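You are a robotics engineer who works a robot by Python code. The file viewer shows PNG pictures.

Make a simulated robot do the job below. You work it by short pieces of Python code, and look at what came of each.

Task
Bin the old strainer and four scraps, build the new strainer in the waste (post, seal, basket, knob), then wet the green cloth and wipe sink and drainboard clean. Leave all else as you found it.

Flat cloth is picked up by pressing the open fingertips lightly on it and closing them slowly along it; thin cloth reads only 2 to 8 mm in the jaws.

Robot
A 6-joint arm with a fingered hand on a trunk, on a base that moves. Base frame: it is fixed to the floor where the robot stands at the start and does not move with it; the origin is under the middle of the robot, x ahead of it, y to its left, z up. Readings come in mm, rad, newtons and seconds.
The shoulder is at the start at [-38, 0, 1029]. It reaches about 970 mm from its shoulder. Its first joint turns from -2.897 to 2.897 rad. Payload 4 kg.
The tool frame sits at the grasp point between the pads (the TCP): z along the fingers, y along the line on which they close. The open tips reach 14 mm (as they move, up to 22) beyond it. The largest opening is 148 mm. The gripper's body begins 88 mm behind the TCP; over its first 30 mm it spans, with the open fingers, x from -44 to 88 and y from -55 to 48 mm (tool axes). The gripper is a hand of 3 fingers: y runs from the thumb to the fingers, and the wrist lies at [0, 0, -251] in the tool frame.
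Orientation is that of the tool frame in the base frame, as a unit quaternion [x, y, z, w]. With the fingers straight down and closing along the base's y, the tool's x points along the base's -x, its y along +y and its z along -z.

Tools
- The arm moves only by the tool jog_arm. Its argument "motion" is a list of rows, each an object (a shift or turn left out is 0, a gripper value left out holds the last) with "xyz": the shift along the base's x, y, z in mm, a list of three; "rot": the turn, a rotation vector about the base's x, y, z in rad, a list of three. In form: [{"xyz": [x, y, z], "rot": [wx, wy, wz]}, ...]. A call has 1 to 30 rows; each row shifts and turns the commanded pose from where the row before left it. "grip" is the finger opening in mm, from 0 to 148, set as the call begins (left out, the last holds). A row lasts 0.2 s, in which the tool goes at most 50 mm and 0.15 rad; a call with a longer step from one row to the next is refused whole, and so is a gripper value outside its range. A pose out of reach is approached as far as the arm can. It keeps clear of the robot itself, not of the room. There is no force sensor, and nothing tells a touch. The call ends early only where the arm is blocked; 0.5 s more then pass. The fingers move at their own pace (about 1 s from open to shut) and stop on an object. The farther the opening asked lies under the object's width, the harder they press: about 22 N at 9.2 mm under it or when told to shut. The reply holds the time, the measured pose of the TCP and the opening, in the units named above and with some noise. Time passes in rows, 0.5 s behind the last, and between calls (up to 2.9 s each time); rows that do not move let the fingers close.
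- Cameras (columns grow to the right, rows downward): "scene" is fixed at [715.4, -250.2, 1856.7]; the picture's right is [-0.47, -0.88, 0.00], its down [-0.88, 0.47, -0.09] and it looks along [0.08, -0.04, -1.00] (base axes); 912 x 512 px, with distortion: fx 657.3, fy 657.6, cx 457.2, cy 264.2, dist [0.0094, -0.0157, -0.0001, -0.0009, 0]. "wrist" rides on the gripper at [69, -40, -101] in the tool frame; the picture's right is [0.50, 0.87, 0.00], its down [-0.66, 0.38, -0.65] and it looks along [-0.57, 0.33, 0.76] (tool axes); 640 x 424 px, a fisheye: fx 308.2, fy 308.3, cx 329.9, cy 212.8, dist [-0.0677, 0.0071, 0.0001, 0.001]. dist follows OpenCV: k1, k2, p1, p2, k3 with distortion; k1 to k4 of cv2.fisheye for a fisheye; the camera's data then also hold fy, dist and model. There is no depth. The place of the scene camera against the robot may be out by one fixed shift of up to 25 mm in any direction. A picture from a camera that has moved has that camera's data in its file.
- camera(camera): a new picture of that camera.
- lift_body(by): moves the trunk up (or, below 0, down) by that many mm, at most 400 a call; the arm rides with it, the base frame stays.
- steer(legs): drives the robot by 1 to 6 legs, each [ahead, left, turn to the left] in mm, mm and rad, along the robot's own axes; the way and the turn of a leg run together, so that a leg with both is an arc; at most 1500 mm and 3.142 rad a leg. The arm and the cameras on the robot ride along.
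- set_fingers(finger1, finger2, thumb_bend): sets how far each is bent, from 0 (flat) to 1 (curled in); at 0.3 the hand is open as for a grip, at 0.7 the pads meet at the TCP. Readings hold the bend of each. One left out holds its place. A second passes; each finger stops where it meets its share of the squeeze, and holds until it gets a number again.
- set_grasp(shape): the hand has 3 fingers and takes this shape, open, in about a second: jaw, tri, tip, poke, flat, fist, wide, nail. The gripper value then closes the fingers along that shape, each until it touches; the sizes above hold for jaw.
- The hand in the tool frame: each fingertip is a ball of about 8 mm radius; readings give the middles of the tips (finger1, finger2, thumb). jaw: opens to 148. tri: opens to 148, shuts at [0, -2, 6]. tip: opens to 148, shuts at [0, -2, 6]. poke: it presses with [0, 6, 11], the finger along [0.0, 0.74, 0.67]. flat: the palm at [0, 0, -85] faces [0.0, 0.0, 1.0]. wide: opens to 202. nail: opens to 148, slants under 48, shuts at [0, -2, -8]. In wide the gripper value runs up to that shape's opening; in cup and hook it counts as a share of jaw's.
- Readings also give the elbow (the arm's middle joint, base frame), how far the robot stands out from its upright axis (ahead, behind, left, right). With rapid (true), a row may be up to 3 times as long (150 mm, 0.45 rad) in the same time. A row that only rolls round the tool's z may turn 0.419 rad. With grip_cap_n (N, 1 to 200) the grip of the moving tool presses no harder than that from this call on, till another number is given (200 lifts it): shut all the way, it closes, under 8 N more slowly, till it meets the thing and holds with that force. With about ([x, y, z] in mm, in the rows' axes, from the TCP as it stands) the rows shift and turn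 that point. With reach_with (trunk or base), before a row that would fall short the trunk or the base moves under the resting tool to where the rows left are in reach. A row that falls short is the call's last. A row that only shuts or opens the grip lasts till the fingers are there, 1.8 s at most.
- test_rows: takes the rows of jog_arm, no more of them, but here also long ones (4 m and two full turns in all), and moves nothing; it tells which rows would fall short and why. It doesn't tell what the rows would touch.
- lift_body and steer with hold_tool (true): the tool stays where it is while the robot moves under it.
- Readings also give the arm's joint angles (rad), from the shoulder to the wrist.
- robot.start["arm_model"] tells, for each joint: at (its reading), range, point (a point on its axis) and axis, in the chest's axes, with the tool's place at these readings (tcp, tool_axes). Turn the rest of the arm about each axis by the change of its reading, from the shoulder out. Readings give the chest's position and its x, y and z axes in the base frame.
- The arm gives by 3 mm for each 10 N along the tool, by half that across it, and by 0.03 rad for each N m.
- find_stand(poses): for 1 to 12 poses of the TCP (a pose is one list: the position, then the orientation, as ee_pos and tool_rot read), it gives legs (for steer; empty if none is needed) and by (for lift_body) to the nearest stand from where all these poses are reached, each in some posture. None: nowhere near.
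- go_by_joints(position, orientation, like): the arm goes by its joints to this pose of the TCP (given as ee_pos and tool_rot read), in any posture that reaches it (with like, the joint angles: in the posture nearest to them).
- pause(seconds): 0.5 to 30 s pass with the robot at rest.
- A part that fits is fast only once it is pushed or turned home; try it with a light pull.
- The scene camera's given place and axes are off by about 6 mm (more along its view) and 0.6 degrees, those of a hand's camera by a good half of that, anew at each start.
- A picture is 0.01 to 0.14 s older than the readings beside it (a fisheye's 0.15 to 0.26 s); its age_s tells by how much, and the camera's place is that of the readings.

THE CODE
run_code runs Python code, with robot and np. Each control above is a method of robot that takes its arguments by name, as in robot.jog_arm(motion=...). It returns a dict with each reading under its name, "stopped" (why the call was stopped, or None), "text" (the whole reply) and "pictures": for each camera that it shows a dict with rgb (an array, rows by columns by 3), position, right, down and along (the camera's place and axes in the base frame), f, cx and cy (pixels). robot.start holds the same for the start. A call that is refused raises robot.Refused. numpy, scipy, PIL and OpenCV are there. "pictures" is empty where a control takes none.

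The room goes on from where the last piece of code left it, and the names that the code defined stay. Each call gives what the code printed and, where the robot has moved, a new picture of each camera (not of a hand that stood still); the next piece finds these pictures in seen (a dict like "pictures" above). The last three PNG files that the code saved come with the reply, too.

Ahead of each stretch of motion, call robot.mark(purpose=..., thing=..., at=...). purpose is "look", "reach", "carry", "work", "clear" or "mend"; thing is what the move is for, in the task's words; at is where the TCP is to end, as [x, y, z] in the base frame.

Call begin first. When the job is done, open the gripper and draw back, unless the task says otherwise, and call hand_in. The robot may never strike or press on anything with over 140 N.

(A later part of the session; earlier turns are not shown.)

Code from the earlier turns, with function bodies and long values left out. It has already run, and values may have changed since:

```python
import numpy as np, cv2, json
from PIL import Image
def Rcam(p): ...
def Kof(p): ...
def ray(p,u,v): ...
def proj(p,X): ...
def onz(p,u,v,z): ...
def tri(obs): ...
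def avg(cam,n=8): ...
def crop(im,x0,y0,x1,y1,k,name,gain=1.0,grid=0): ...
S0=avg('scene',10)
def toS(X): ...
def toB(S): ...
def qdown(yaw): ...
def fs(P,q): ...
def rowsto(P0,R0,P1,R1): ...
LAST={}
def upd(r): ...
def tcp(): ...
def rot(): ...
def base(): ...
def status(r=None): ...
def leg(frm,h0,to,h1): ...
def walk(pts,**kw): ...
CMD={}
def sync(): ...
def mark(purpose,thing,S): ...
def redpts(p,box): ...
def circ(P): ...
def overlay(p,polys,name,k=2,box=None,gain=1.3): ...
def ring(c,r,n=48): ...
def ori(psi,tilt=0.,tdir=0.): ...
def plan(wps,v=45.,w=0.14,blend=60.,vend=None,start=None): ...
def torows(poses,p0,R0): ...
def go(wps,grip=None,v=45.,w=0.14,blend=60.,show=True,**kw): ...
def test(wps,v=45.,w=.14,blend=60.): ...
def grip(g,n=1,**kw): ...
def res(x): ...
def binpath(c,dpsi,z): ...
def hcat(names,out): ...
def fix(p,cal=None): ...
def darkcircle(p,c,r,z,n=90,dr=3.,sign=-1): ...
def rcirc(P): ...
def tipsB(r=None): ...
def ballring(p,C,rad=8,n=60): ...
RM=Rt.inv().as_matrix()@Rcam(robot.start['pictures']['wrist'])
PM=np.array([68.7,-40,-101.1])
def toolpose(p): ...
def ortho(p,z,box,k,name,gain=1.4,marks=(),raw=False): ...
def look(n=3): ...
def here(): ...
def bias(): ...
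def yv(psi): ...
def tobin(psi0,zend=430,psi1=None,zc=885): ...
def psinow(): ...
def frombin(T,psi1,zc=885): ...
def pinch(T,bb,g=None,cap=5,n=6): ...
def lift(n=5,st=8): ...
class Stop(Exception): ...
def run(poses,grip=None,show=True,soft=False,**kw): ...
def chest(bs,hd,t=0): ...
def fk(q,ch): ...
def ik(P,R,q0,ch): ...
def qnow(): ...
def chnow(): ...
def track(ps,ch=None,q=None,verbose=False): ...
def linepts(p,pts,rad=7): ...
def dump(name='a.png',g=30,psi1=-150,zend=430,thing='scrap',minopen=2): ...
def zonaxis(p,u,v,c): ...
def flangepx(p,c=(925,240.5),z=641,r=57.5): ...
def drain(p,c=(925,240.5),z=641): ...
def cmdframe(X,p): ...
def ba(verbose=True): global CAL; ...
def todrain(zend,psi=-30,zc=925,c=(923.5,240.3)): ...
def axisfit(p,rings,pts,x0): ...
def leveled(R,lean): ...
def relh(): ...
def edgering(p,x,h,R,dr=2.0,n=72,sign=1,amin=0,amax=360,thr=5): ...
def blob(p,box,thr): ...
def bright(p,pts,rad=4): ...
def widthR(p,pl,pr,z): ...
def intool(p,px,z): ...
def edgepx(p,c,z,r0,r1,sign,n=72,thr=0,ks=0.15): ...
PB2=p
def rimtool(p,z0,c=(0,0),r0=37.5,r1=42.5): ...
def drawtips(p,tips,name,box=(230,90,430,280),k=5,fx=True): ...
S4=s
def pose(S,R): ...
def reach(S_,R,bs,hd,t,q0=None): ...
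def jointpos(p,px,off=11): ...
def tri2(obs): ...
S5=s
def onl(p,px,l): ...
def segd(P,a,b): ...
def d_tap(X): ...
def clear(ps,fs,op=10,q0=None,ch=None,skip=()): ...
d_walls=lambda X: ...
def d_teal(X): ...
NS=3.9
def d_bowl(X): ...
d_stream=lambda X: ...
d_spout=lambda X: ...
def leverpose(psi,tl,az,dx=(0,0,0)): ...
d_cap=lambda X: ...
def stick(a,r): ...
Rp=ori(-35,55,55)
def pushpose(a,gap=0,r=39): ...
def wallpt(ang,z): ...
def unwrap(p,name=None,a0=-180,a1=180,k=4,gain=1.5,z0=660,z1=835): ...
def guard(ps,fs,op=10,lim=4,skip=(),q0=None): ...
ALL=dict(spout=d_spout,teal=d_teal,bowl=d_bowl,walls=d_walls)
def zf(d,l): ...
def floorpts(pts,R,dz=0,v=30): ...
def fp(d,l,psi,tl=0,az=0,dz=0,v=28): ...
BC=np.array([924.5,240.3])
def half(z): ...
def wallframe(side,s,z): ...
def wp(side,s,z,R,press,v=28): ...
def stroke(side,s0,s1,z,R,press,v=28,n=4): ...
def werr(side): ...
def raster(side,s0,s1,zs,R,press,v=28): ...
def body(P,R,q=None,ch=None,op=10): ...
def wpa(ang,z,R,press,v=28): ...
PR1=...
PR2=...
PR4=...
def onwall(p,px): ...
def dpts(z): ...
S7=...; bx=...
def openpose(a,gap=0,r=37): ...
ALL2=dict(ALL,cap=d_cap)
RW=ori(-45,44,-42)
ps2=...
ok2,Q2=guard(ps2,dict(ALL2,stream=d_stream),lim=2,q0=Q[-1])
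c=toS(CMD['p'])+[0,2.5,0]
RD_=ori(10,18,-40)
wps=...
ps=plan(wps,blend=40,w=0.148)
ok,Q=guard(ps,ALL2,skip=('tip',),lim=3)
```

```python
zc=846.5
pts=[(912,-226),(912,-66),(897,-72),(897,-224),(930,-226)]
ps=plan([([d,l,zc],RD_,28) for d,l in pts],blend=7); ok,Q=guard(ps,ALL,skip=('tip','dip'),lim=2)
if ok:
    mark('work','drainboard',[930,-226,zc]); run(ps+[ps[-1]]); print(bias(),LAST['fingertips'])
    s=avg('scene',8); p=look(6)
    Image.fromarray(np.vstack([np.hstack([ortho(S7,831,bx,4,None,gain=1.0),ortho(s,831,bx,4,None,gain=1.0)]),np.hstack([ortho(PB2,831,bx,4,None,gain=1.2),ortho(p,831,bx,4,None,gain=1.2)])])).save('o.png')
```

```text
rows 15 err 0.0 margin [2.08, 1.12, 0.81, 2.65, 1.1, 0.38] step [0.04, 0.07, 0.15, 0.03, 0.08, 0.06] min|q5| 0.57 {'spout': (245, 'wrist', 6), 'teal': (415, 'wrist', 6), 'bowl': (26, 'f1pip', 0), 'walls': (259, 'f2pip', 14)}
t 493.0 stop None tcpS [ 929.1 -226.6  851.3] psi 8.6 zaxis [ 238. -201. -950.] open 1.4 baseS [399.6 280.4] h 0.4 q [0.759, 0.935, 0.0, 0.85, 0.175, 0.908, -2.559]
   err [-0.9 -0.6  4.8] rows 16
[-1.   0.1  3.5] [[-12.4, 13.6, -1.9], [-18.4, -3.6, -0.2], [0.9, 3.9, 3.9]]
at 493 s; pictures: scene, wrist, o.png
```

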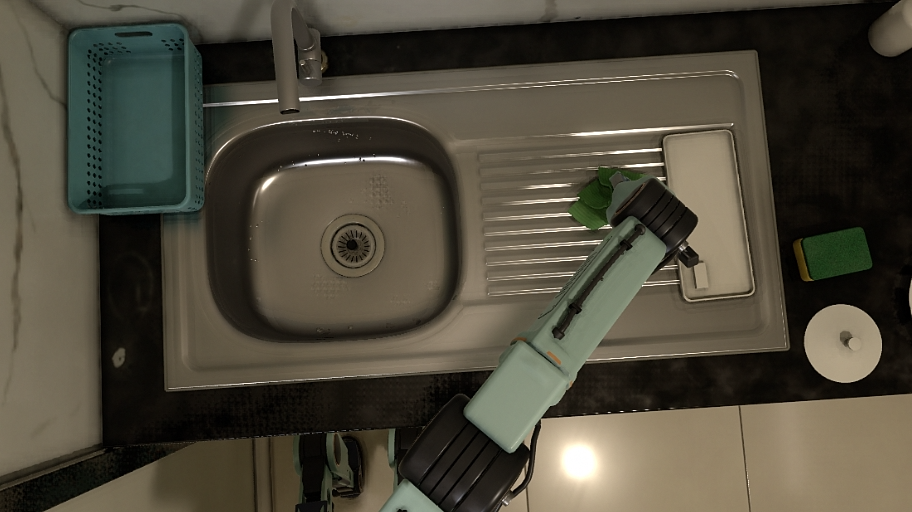

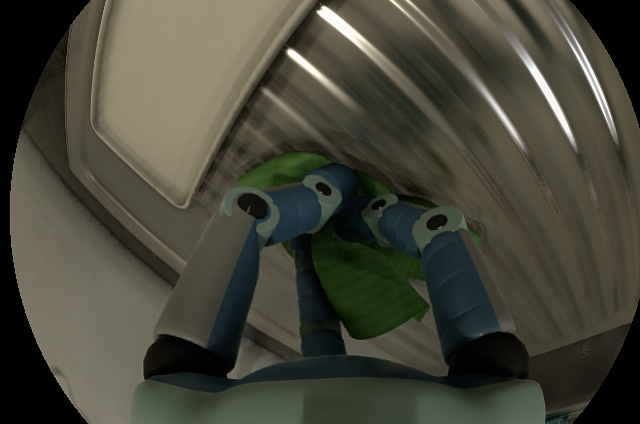

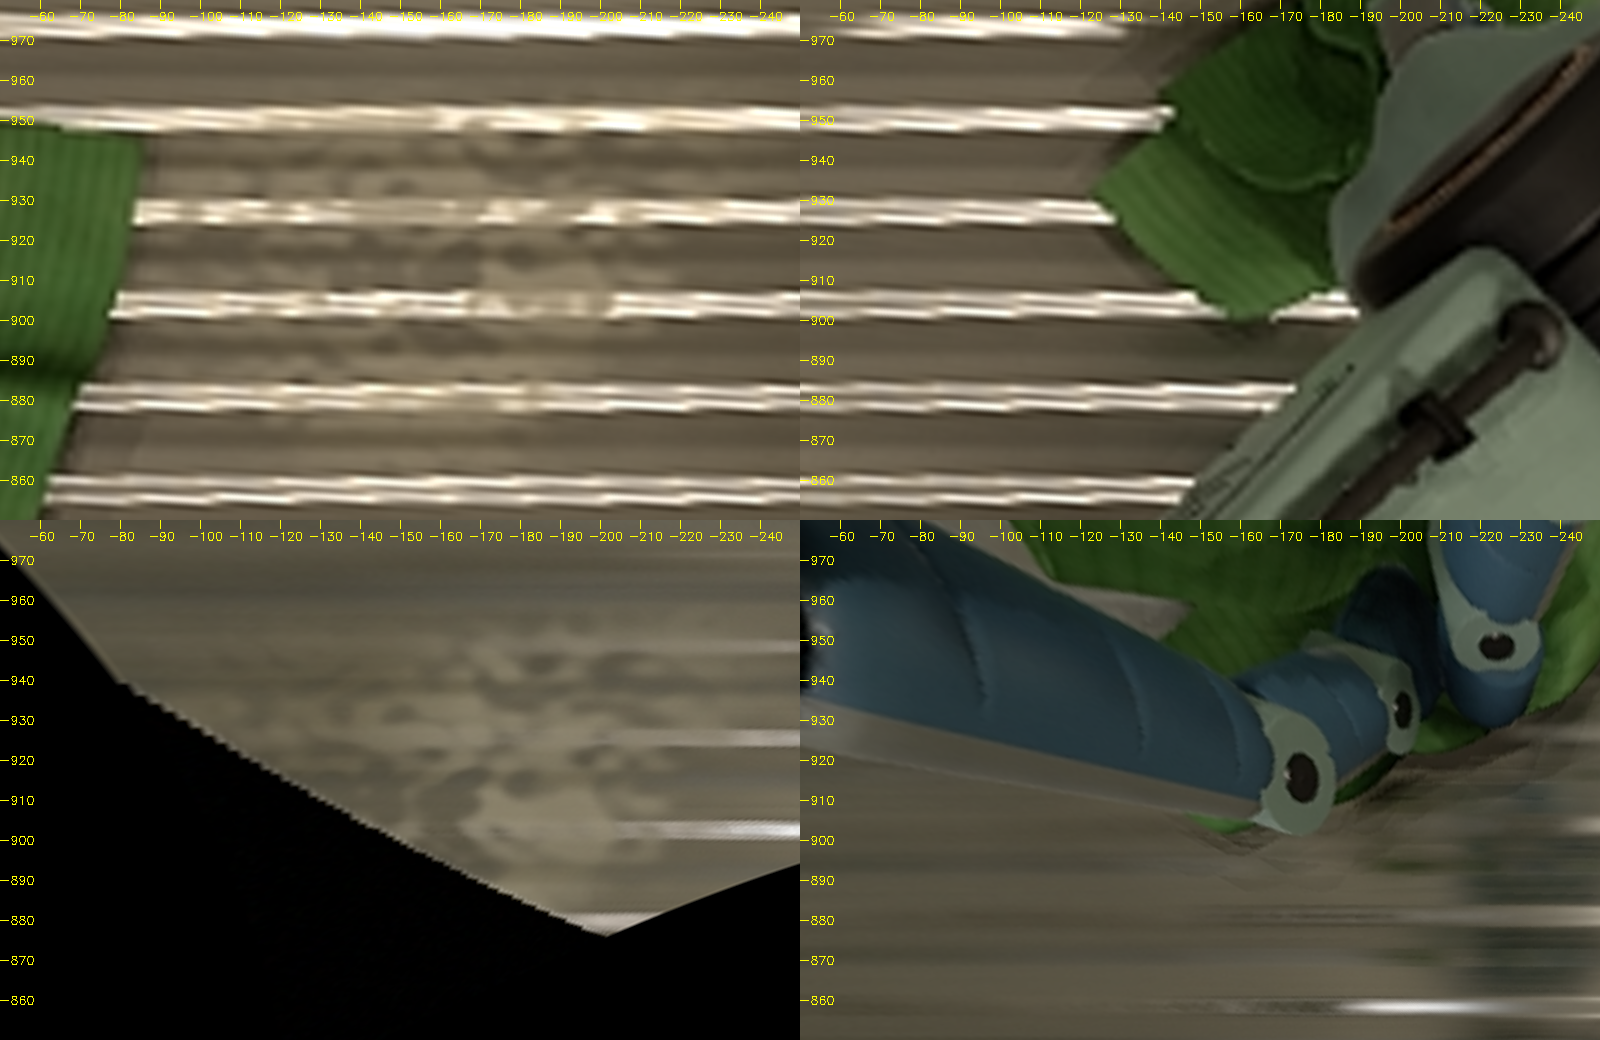

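```python
pts=[(948,-222),(948,-92),(915,-88),(876,-95),(874,-208),(900,-222),(928,-205),(925,-20)]
pts=[(900,-222),(874,-205),(874,-95),(910,-85),(948,-95),(950,-222),(930,-222),(928,-10)]
ps=plan([([d,l,zc],RD_,32) for d,l in pts],blend=12); ok,Q=guard(ps,ALL,skip=('tip','dip'),lim=2)
if ok:
    mark('work','drainboard',[928,-10,zc]); run(ps+[ps[-1]]); print(bias(),LAST['fingertips'])
    s=avg('scene',12); S8=s; p=look(6)
    b2=(800,1040,-280,-20)
    Image.fromarray(np.hstack([ortho(S5,831,b2,3,None,gain=1.0),ortho(s,831,b2,3,None,gain=1.0)])).save('o.png')
    Image.fromarray(np.vstack([unwrap(x,a0=130,a1=240,k=10,gain=2.2) for x in (PR1,PR2,PR4,p)])).save('u.png')
```

```text
rows 20 err 0.0 margin [2.07, 1.09, 0.75, 2.63, 1.07, 0.36] step [0.05, 0.09, 0.19, 0.04, 0.09, 0.08] min|q5| 0.55 {'spout': (188, 'wrist', 19), 'teal': (358, 'wrist', 19), 'bowl': (26, 'f1pip', 0), 'walls': (240, 'f2pip', 11)}
t 497.6 stop None tcpS [928.6  -7.8 849.1] psi 8.5 zaxis [ 238. -201. -950.] open 0.2 baseS [399.6 280.4] h 0.4 q [0.463, 0.548, 0.0, 1.567, 0.002, 0.552, -2.183]
   err [0.6 2.2 2.6] rows 21
[0.7 1.9 0.6] [[-14.2, 13.3, -2.7], [-17.8, -5.3, -0.7], [0.6, 5.2, 2.9]]
at 498 s; pictures: scene, wrist, o.png, u.png
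```

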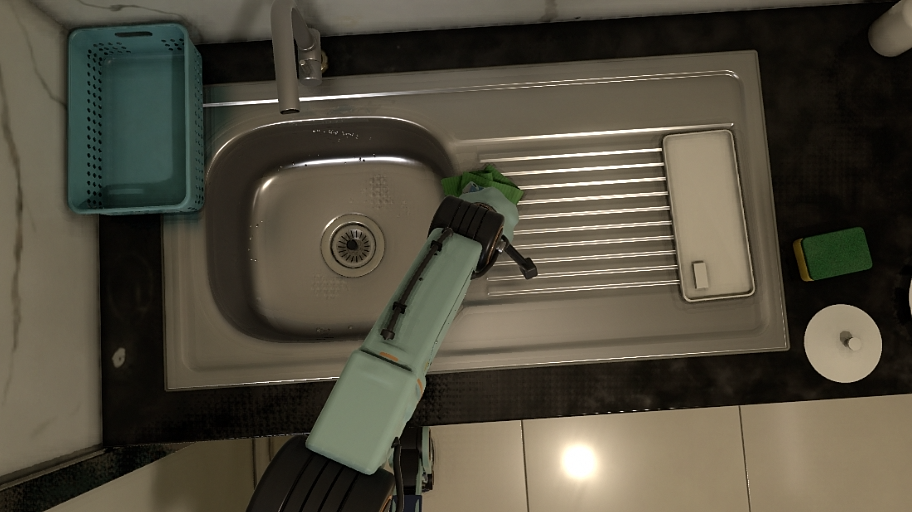

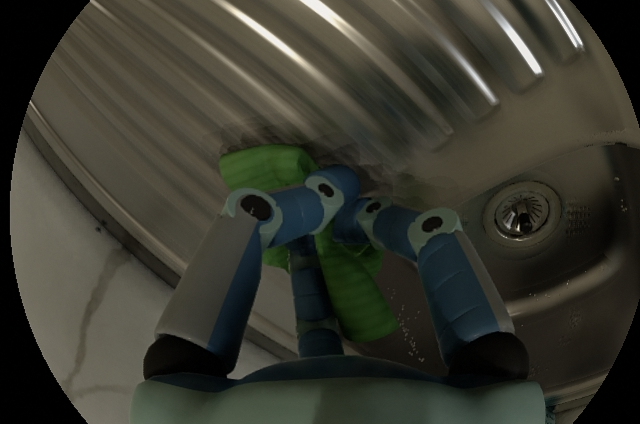

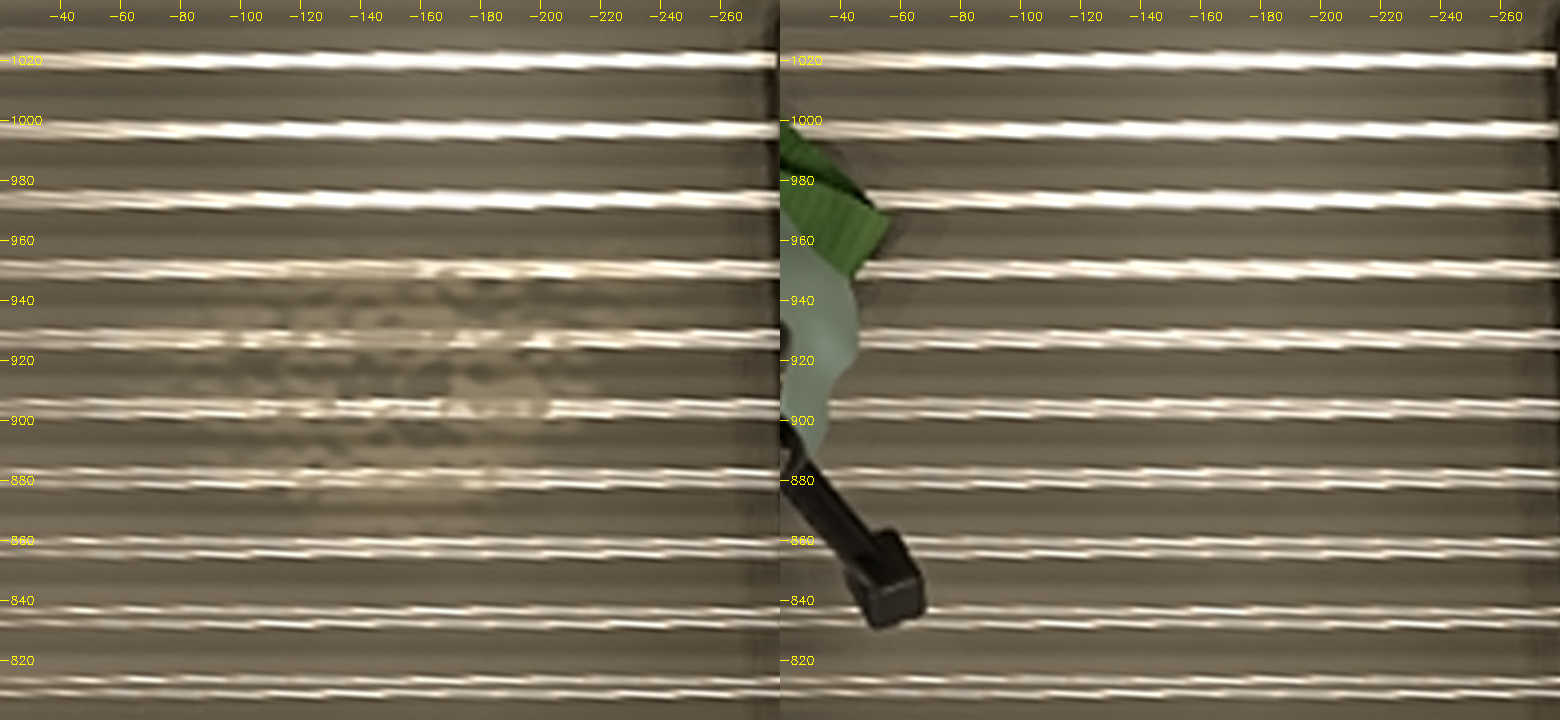

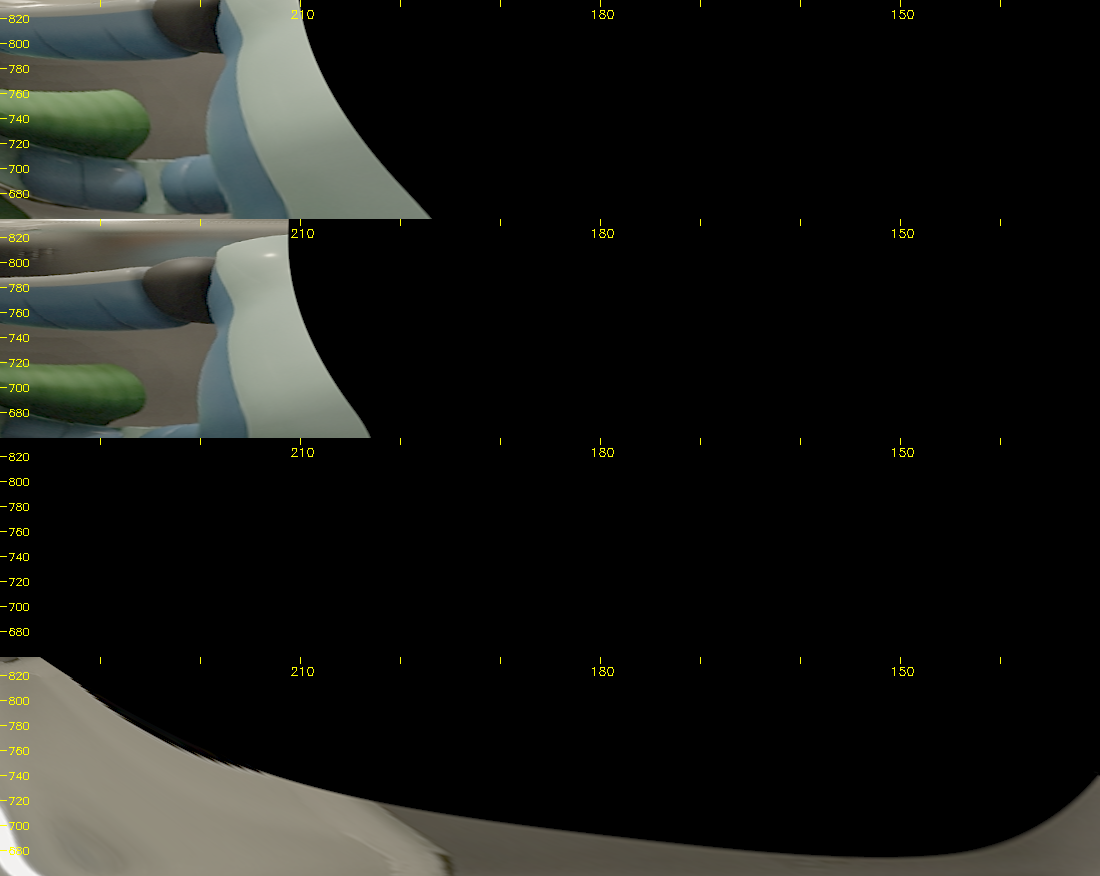

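```python
import inspect
status()
```

```text
t 497.6 stop None tcpS [928.6  -7.8 849.1] psi 8.5 zaxis [ 238. -201. -950.] open 0.2 baseS [399.6 280.4] h 0.4 q [0.463, 0.548, 0.0, 1.567, 0.002, 0.552, -2.183]
at 498 s; pictures: none, as the robot has not moved
```

```python
ps_=avg('scene',6); pw_=avg('wrist',4)
crop(ps_['rgb'],0,0,912,512,1.5,'a.png',gain=1.3,grid=50)
crop(pw_['rgb'],0,0,640,424,2,'b.png',gain=1.3)
crop(S0['rgb'],0,0,912,512,1.5,'c.png',gain=1.3,grid=50)
print(LAST['fingertips'],LAST['bend'])
```

```text
[[-14.2, 13.3, -2.7], [-17.8, -5.3, -0.7], [0.6, 5.2, 2.9]] [0.77, 0.7, 0.7]
at 498 s; pictures: a.png, b.png, c.png
```

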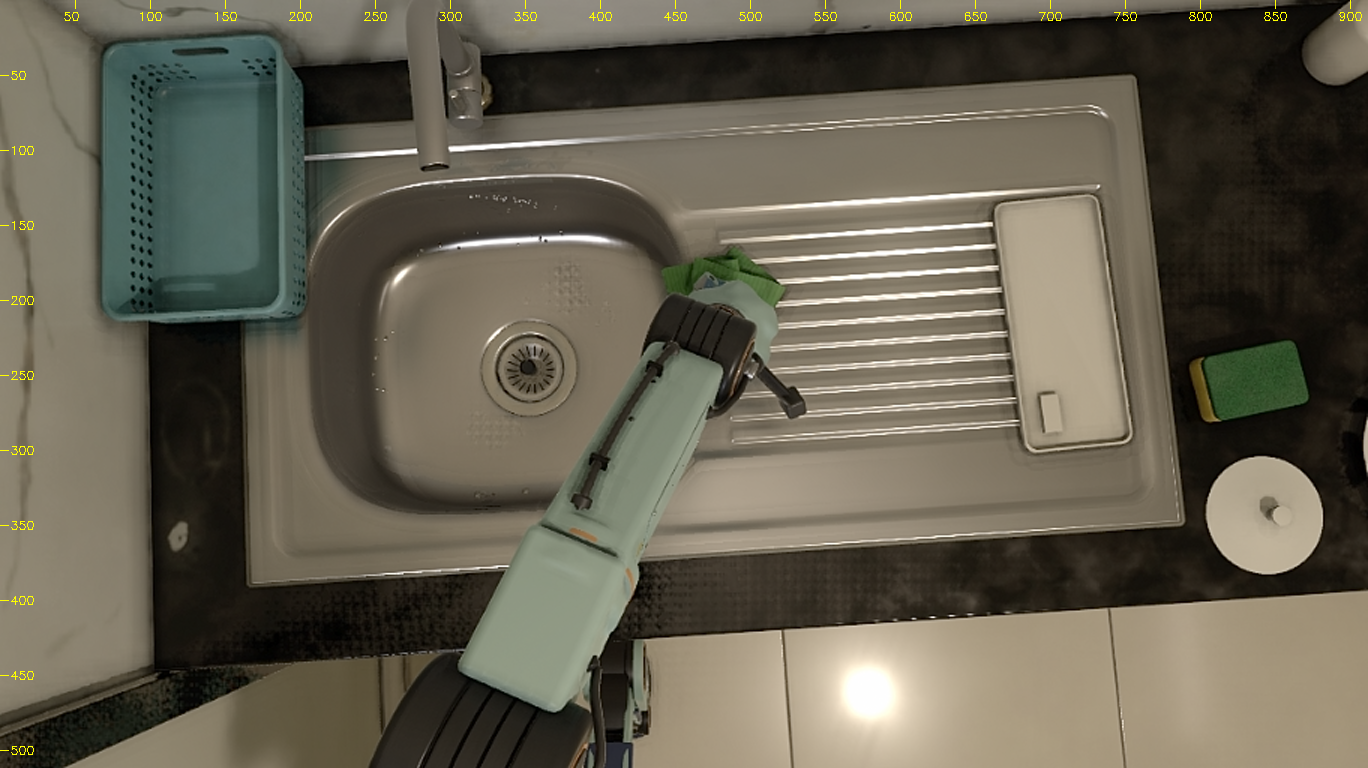

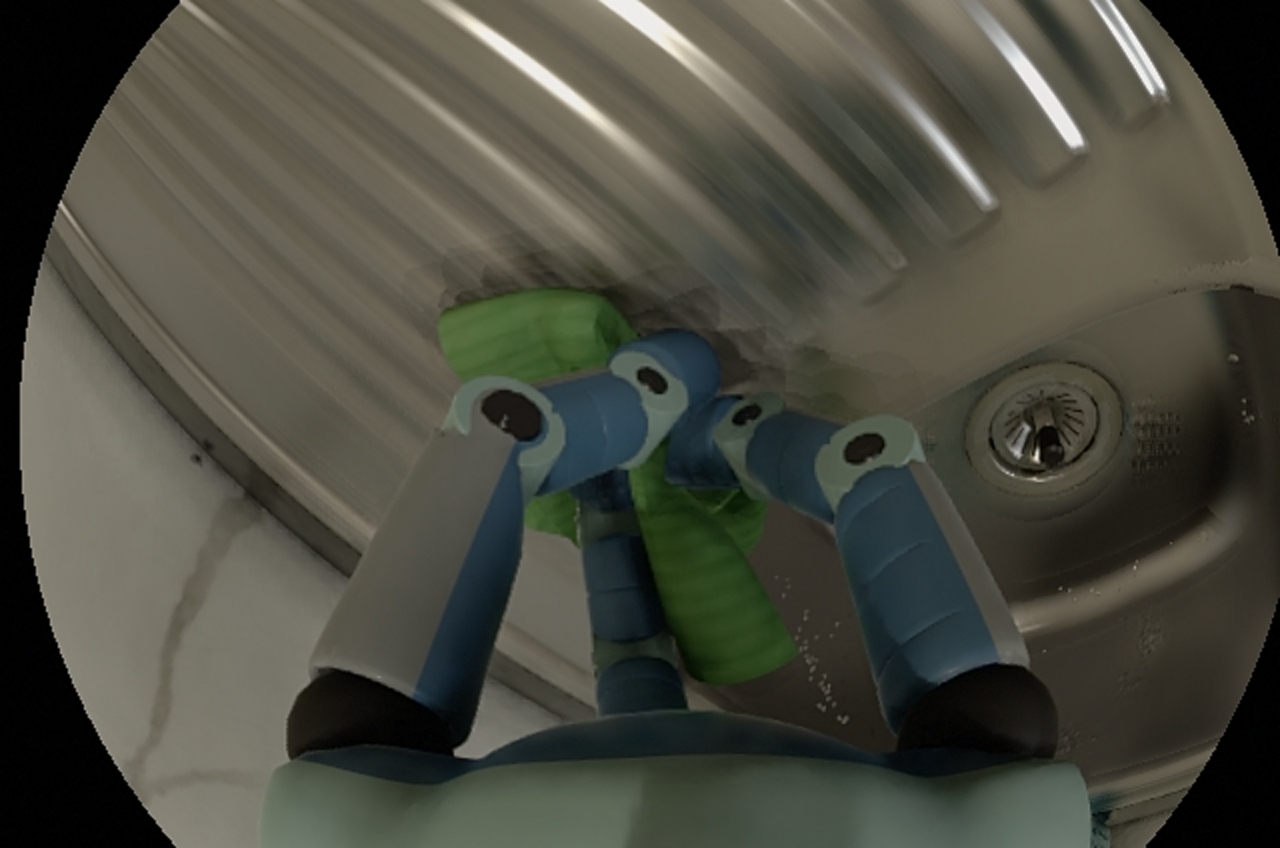

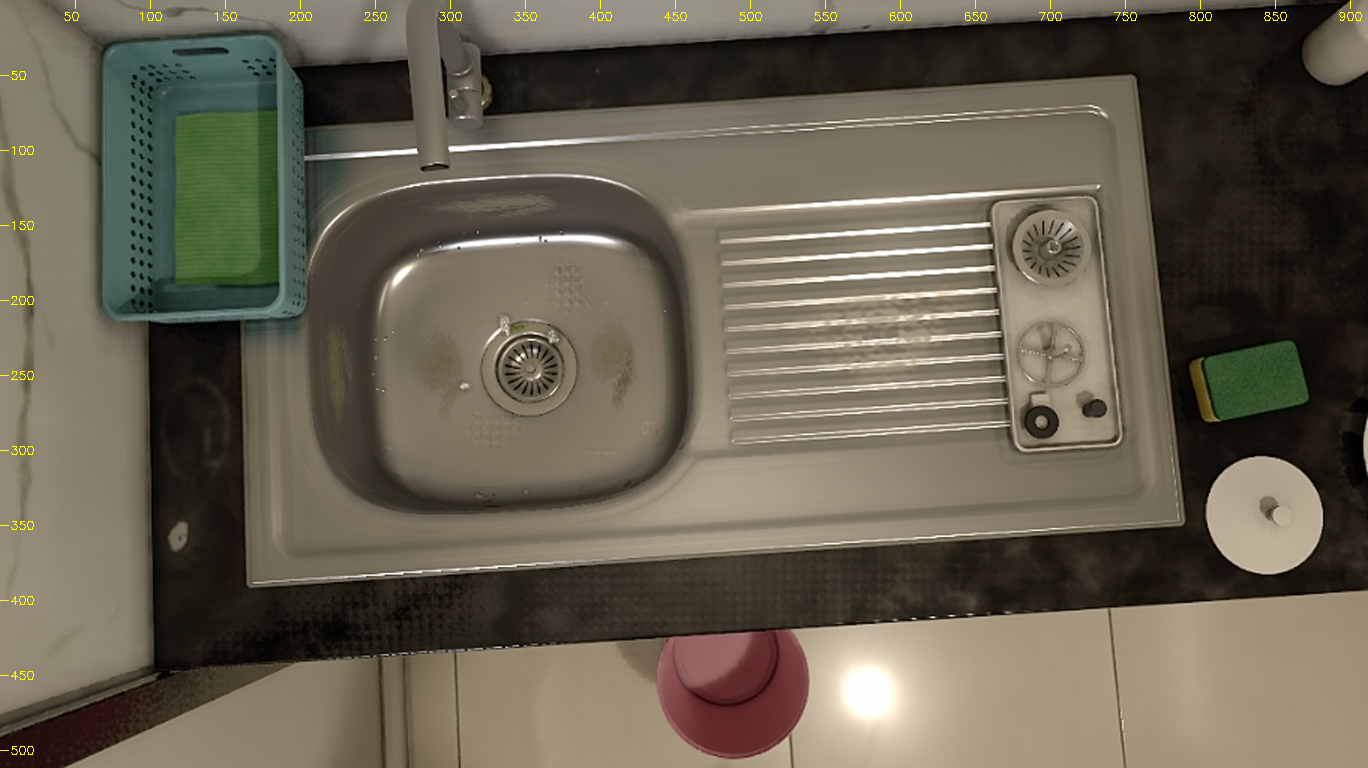

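```python
ps_=avg('scene',12)
a=np.vstack([S0['rgb'][105:185,270:420].astype(np.float32),ps_['rgb'][105:185,270:420]])
crop(a,0,0,150,160,7,'a.png',gain=1.5)
pw_=avg('wrist',8)
crop(pw_['rgb'],340,230,600,420,5,'b.png',gain=1.8)
unwrap(pw_,'c.png',a0=-70,a1=70,k=9,gain=2.0)
```

```text
at 498 s; pictures: a.png, b.png, c.png
```

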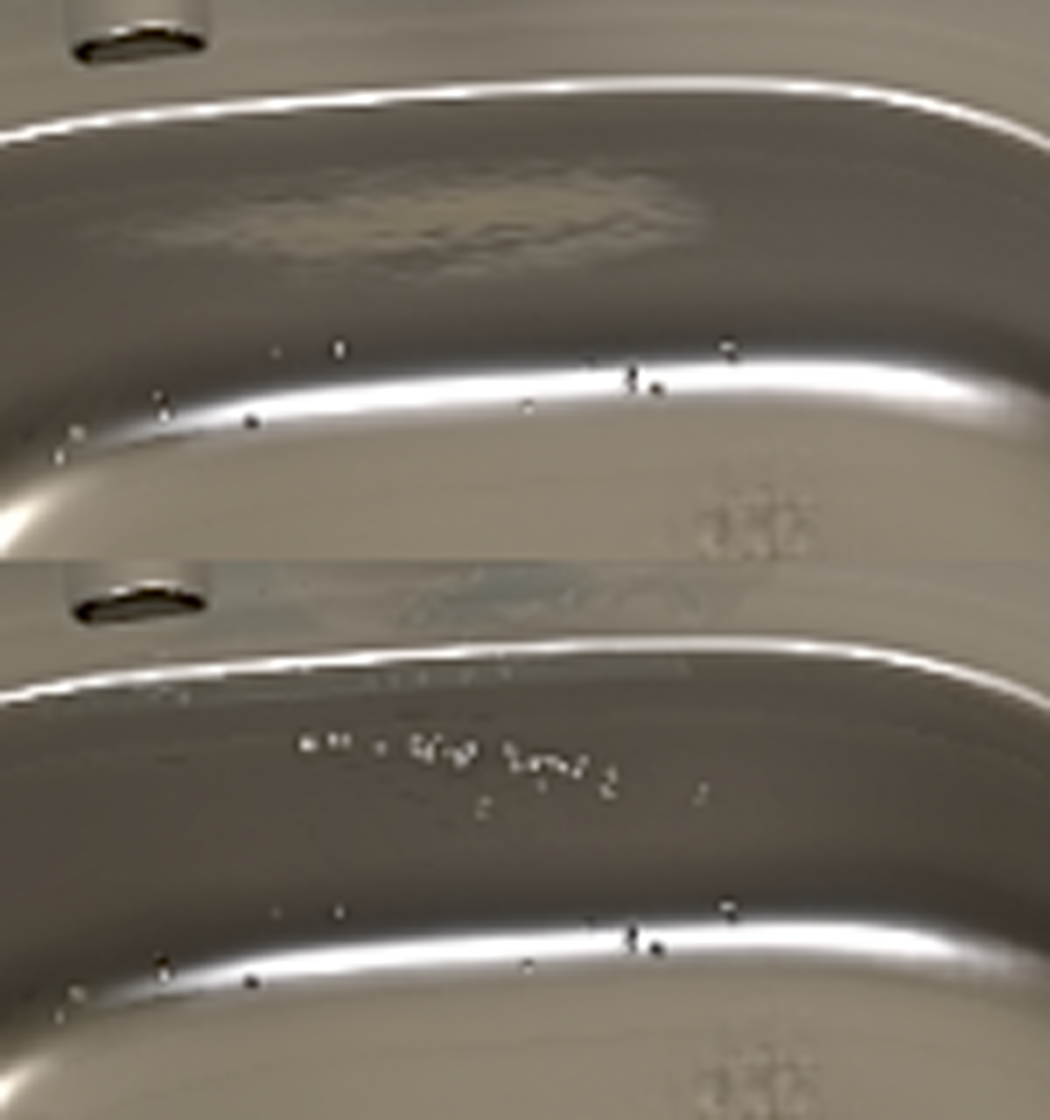

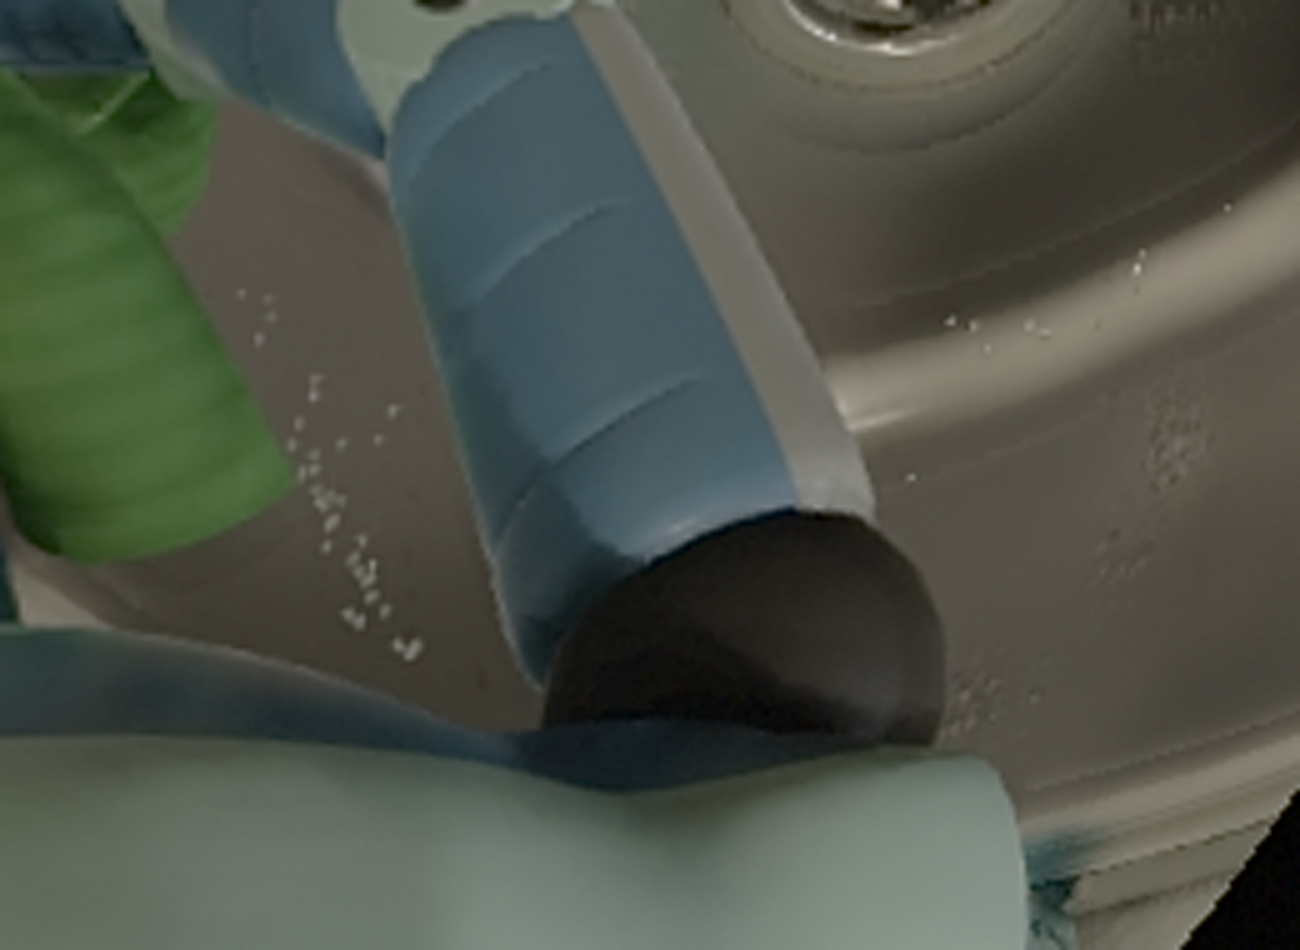

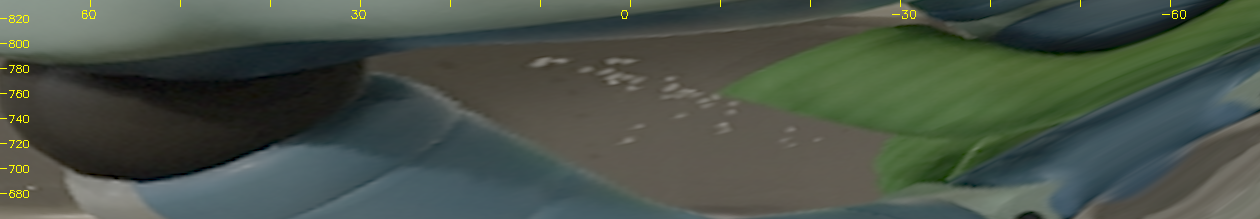

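```python
def wallpts(a0,a1,zs):
    an=np.arange(a0,a1+1,5); u=np.c_[np.cos(np.radians(an)),np.sin(np.radians(an))]; P=[]
    for z in zs:
        h=half(z); f=((np.abs(u)/h)**NS).sum(1)**(1/NS); P.append(np.c_[BC+u/f[:,None],np.full(len(an),z)])
    return np.vstack(P)
WP=wallpts(160,210,[700,730,760,790])
def vcam(S,R):
    p=dict(pw_); P=toB(S); Rc=R.as_matrix()@RM; p['position']=P+R.apply(PM); p['right'],p['down'],p['along']=Rc.T; return p
def vis(S,R):
    p=vcam(S,R); uv=proj(p,toB(WP)); c=toS(p['position'])
    inside=(uv[:,1]>6)&(uv[:,1]<418)&(np.hypot(uv[:,0]-330,uv[:,1]-213)<305)
    hand=(uv[:,1]>150)&(np.abs(uv[:,0]-335)<130+(uv[:,1]-150)*.4)
    # cloth: capsule under TCP
    S=np.array(S,float); C=np.array([S+[0,0,-k] for k in (0,40,80,120)]); occ=np.zeros(len(WP),bool)
    for q in C:
        d=WP-c; d/=np.linalg.norm(d,axis=1)[:,None]; t=d@(q-c); occ|=np.linalg.norm(c+d*t[:,None]-q,axis=1)<50
    d=c-WP; inc=np.degrees(np.arcsin(d[:,0]/np.linalg.norm(d,axis=1)))
    return (inside&~hand&~occ).mean(),inc.mean(),np.linalg.norm(d,axis=1).mean()
res=[]
for psi in range(-110,21,10):
  for tilt,td in [(0,0),(10,180),(20,180),(10,135),(20,135),(10,-135),(20,-135),(10,90),(20,90),(10,-90),(20,-90),(10,0)]:
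    for S in [(930,100,990),(930,180,990),(930,260,990),(930,340,1000),(960,120,990),(980,400,1050),(900,240,960),(930,240,940)]:
        v,inc,ds=vis(S,ori(psi,tilt,td))
        if v>.8: res.append((abs(psi+20)+tilt,psi,tilt,td,S,round(v,2),round(inc),round(ds)))
res.sort(key=lambda r:r[0])
for r in res[:40]: print(r)
```

```text
(20, -20, 20, 180, (930, 100, 990), np.float64(0.91), 19, 419)
(20, -20, 20, -135, (930, 100, 990), np.float64(0.84), 18, 403)
(30, -10, 20, 180, (930, 100, 990), np.float64(1.0), 20, 423)
(30, -10, 20, -135, (930, 100, 990), np.float64(1.0), 19, 410)
(30, 0, 10, 180, (930, 100, 990), np.float64(0.86), 18, 416)
(30, 0, 10, -135, (930, 100, 990), np.float64(0.95), 17, 410)
(30, 0, 10, -90, (930, 100, 990), np.float64(0.84), 16, 399)
(30, 10, 0, 0, (930, 100, 990), np.float64(0.84), 17, 408)
(40, -40, 20, 180, (930, 340, 1000), np.float64(0.91), 19, 425)
(40, -40, 20, 135, (930, 340, 1000), np.float64(0.82), 18, 409)
(40, 0, 20, 180, (930, 100, 990), np.float64(1.0), 20, 428)
(40, 0, 20, 180, (960, 120, 990), np.float64(0.89), 24, 432)
(40, 0, 20, -135, (930, 100, 990), np.float64(1.0), 19, 417)
(40, 0, 20, -135, (930, 180, 990), np.float64(0.93), 20, 398)
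(40, 0, 20, -135, (960, 120, 990), np.float64(0.98), 23, 422)
(40, 0, 20, -90, (930, 100, 990), np.float64(1.0), 16, 394)
(40, 10, 10, 180, (930, 100, 990), np.float64(1.0), 19, 421)
(40, 10, 10, 180, (960, 120, 990), np.float64(0.82), 23, 424)
(40, 10, 10, 135, (930, 100, 990), np.float64(0.82), 18, 417)
(40, 10, 10, -135, (930, 100, 990), np.float64(1.0), 18, 417)
(40, 10, 10, -135, (960, 120, 990), np.float64(0.91), 23, 420)
(40, 10, 10, -90, (930, 100, 990), np.float64(1.0), 17, 407)
(40, 10, 10, -90, (960, 120, 990), np.float64(0.86), 21, 410)
(40, 20, 0, 0, (930, 100, 990), np.float64(1.0), 18, 415)
(40, 20, 0, 0, (960, 120, 990), np.float64(0.86), 22, 417)
(50, -70, 0, 0, (930, 340, 1000), np.float64(0.82), 17, 413)
(50, -70, 0, 0, (980, 400, 1050), np.float64(0.91), 20, 496)
(50, -60, 10, 180, (930, 340, 1000), np.float64(0.84), 18, 421)
(50, -60, 10, 180, (980, 400, 1050), np.float64(0.86), 21, 504)
(50, -60, 10, 135, (930, 340, 1000), np.float64(0.93), 17, 416)
(50, -60, 10, 135, (980, 400, 1050), np.float64(1.0), 20, 497)
(50, -60, 10, 90, (930, 340, 1000), np.float64(0.82), 16, 405)
(50, -60, 10, 90, (980, 400, 1050), np.float64(0.91), 19, 486)
(50, -50, 20, 180, (930, 340, 1000), np.float64(0.98), 19, 429)
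(50, -50, 20, 180, (980, 400, 1050), np.float64(0.98), 22, 511)
(50, -50, 20, 135, (930, 340, 1000), np.float64(1.0), 18, 416)
(50, -50, 20, 135, (980, 400, 1050), np.float64(1.0), 21, 496)
(50, 10, 20, 180, (930, 100, 990), np.float64(1.0), 21, 433)
(50, 10, 20, 180, (930, 180, 990), np.float64(0.84), 23, 407)
(50, 10, 20, 180, (960, 120, 990), np.float64(0.98), 25, 437)
at 498 s; pictures: none, as the robot has not moved
```

```python
mark('carry','green cloth',(930,10,930))
ps=plan([((928,-10,880),ori(10,14,-45),14),((930,10,935),ori(10,8,-75),30)],blend=20)
ok,Q=guard(ps,ALL2,skip=('tip',),lim=-50)
if ok: run(ps)
print(LAST['opening'],LAST['fingertips'])
```

```text
rows 6 err 0.0 margin [2.39, 1.51, 1.02, 2.83, 0.92, 0.8] step [0.02, 0.01, 0.09, 0.02, 0.15, 0.02] min|q5| 0.59 {'spout': (181, 'wrist', 5), 'teal': (362, 'wrist', 0), 'bowl': (10, 'f1dip', 0), 'walls': (238, 'wrist', 5), 'cap': (264, 'f2pip', 5)}
t 499.4 stop None tcpS [930.8  11.7 933.4] psi 9.9 zaxis [  32. -136. -990.] open 0.2 baseS [399.6 280.4] h 0.4 q [0.431, 0.546, 0.0, 1.26, -0.04, 1.079, -2.145]
   err [ 0.8  1.7 -1.6] rows 6
0.2 [[-14.2, 13.3, -2.7], [-17.8, -5.3, -0.7], [0.6, 5.2, 2.9]]
at 499 s; pictures: scene, wrist
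```

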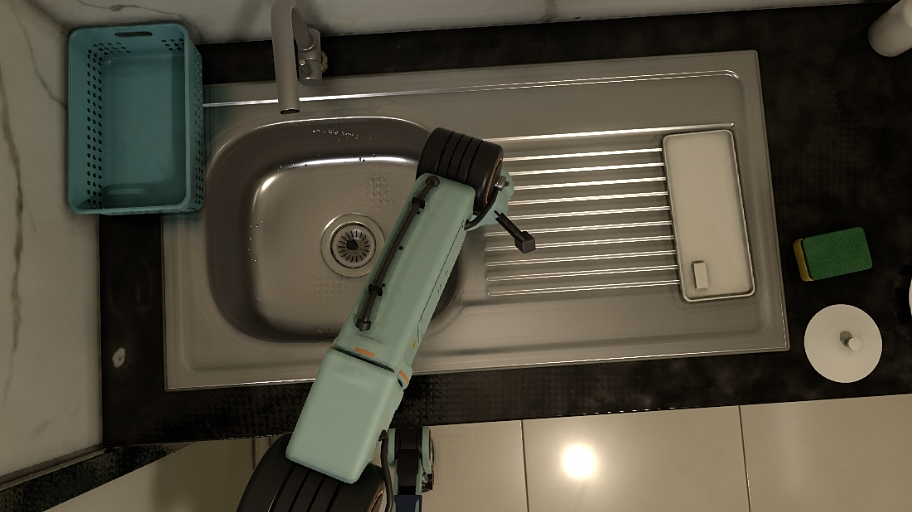

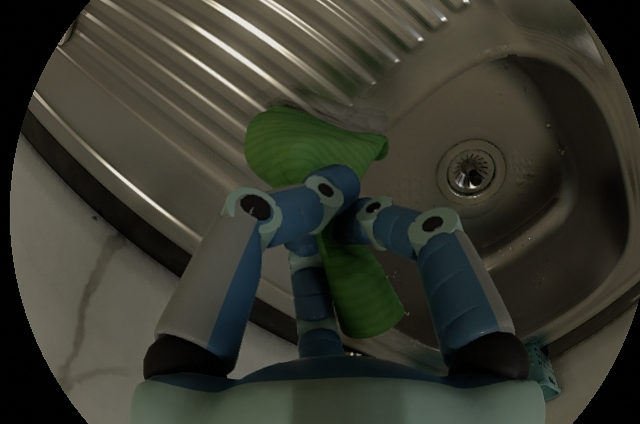

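```python
for S,R in [((945,105,975),ori(8,10,-135)),((945,105,965),ori(10,10,-135)),((945,130,975),ori(8,12,-135)),((940,100,970),ori(10,8,-120))]: print(vis(S,R))
mark('carry','green cloth',(945,105,970))
ps=plan([((936,50,965),ori(10,9,-110),35),((945,105,970),ori(9,10,-135),35)],blend=30)
ok,Q=guard(ps,ALL2,lim=20)
if ok: run(ps)
robot.pause(seconds=0.5) if False else None
p=avg('wrist',8); PF=p
unwrap(p,'u.png',a0=130,a1=240,k=11,gain=2.2)
crop(p['rgb'],340,0,640,260,4,'b.png',gain=2.0)
```

```text
(np.float64(1.0), np.float64(20.847124428791503), np.float64(406.0680951118396))
(np.float64(1.0), np.float64(21.505614986241213), np.float64(399.16337430033497))
(np.float64(0.9318181818181818), np.float64(21.65997280258802), np.float64(399.15930427397905))
(np.float64(1.0), np.float64(19.818776318236004), np.float64(399.34498506585226))
rows 5 err 0.0 margin [2.45, 1.48, 1.03, 2.76, 0.61, 0.88] step [0.05, 0.02, 0.06, 0.03, 0.1, 0.05] min|q5| 1.13 {'spout': (86, 'palm', 4), 'teal': (284, 'f2pip', 4), 'bowl': (92, 'f2tip', 0), 'walls': (183, 'wrist', 4), 'cap': (201, 'f2pip', 4)}
t 501.0 stop None tcpS [946.3 106.7 969.3] psi 9.4 zaxis [-124. -129. -984.] open 0.2 baseS [399.6 280.4] h 0.4 q [0.251, 0.586, 0.0, 1.066, -0.11, 1.4, -1.95]
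   err [ 1.3  1.7 -0.7] rows 5
at 502 s; pictures: scene, wrist, u.png, b.png
```

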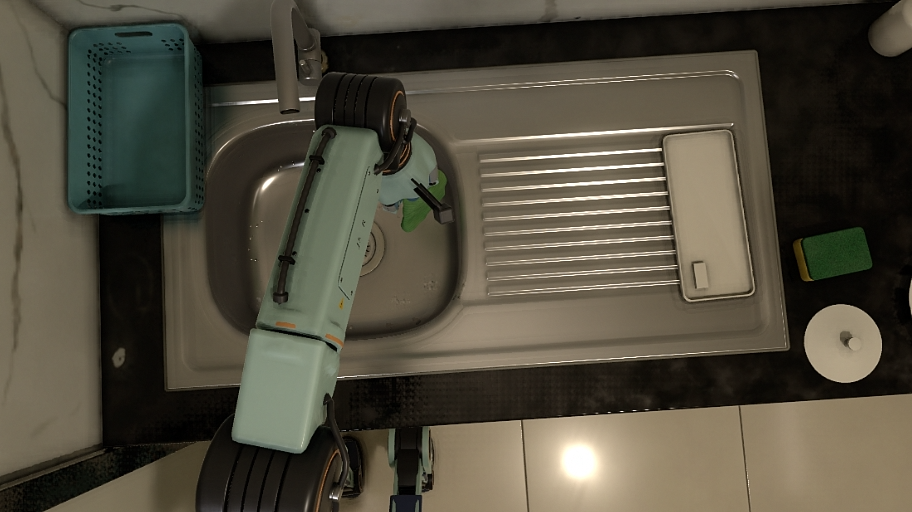

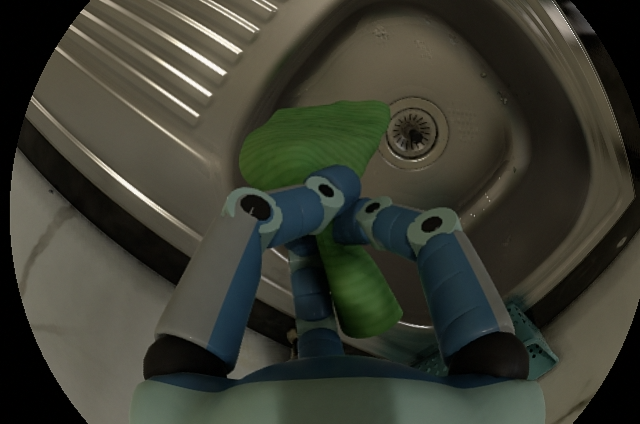

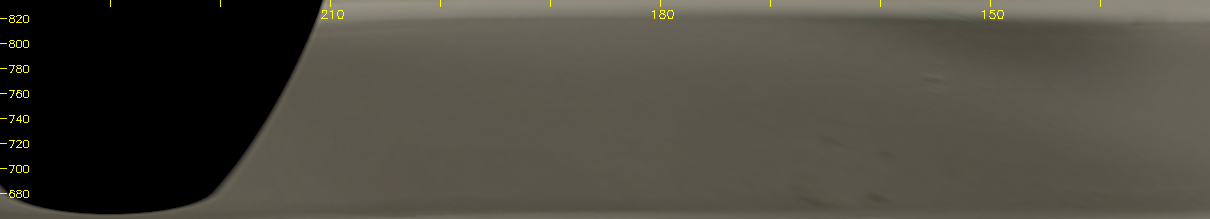

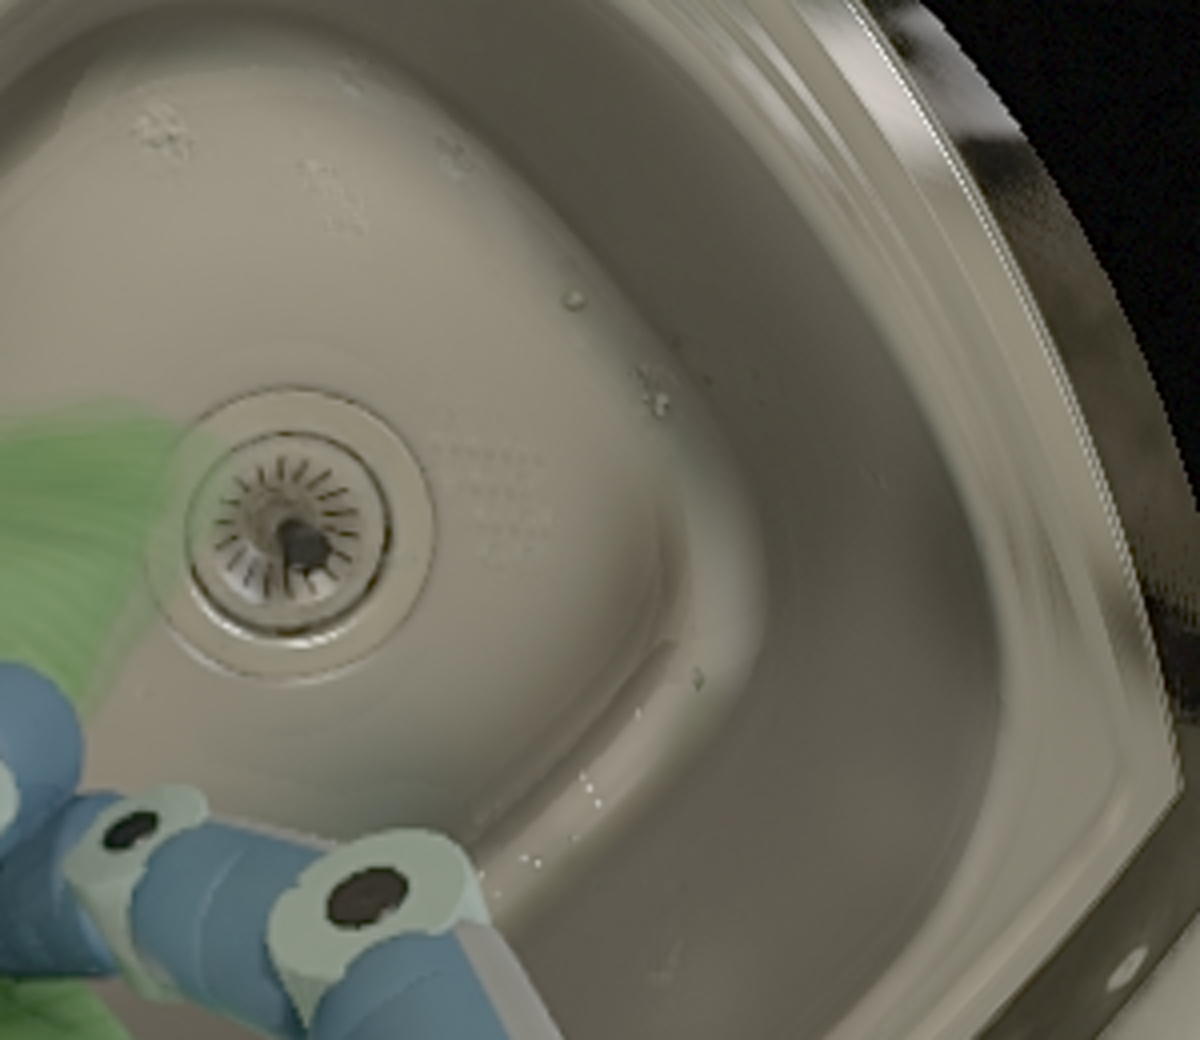

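```python
p=avg('wrist',16); PF=p
def enh(im,s=9,g=8):
    im=im.astype(np.float32); b=cv2.GaussianBlur(im,(0,0),s); return np.clip(128+g*(cv2.GaussianBlur(im,(0,0),.6)-b),0,255)
crop(enh(p['rgb'],7,10),330,0,640,330,3.5,'a.png')
ps_=avg('scene',16)
crop(enh(ps_['rgb'],9,7),150,40,800,400,2.2,'b.png')
crop(enh(S0['rgb'],9,7),150,40,800,400,2.2,'c.png')
```

```text
at 504 s; pictures: a.png, b.png, c.png
```

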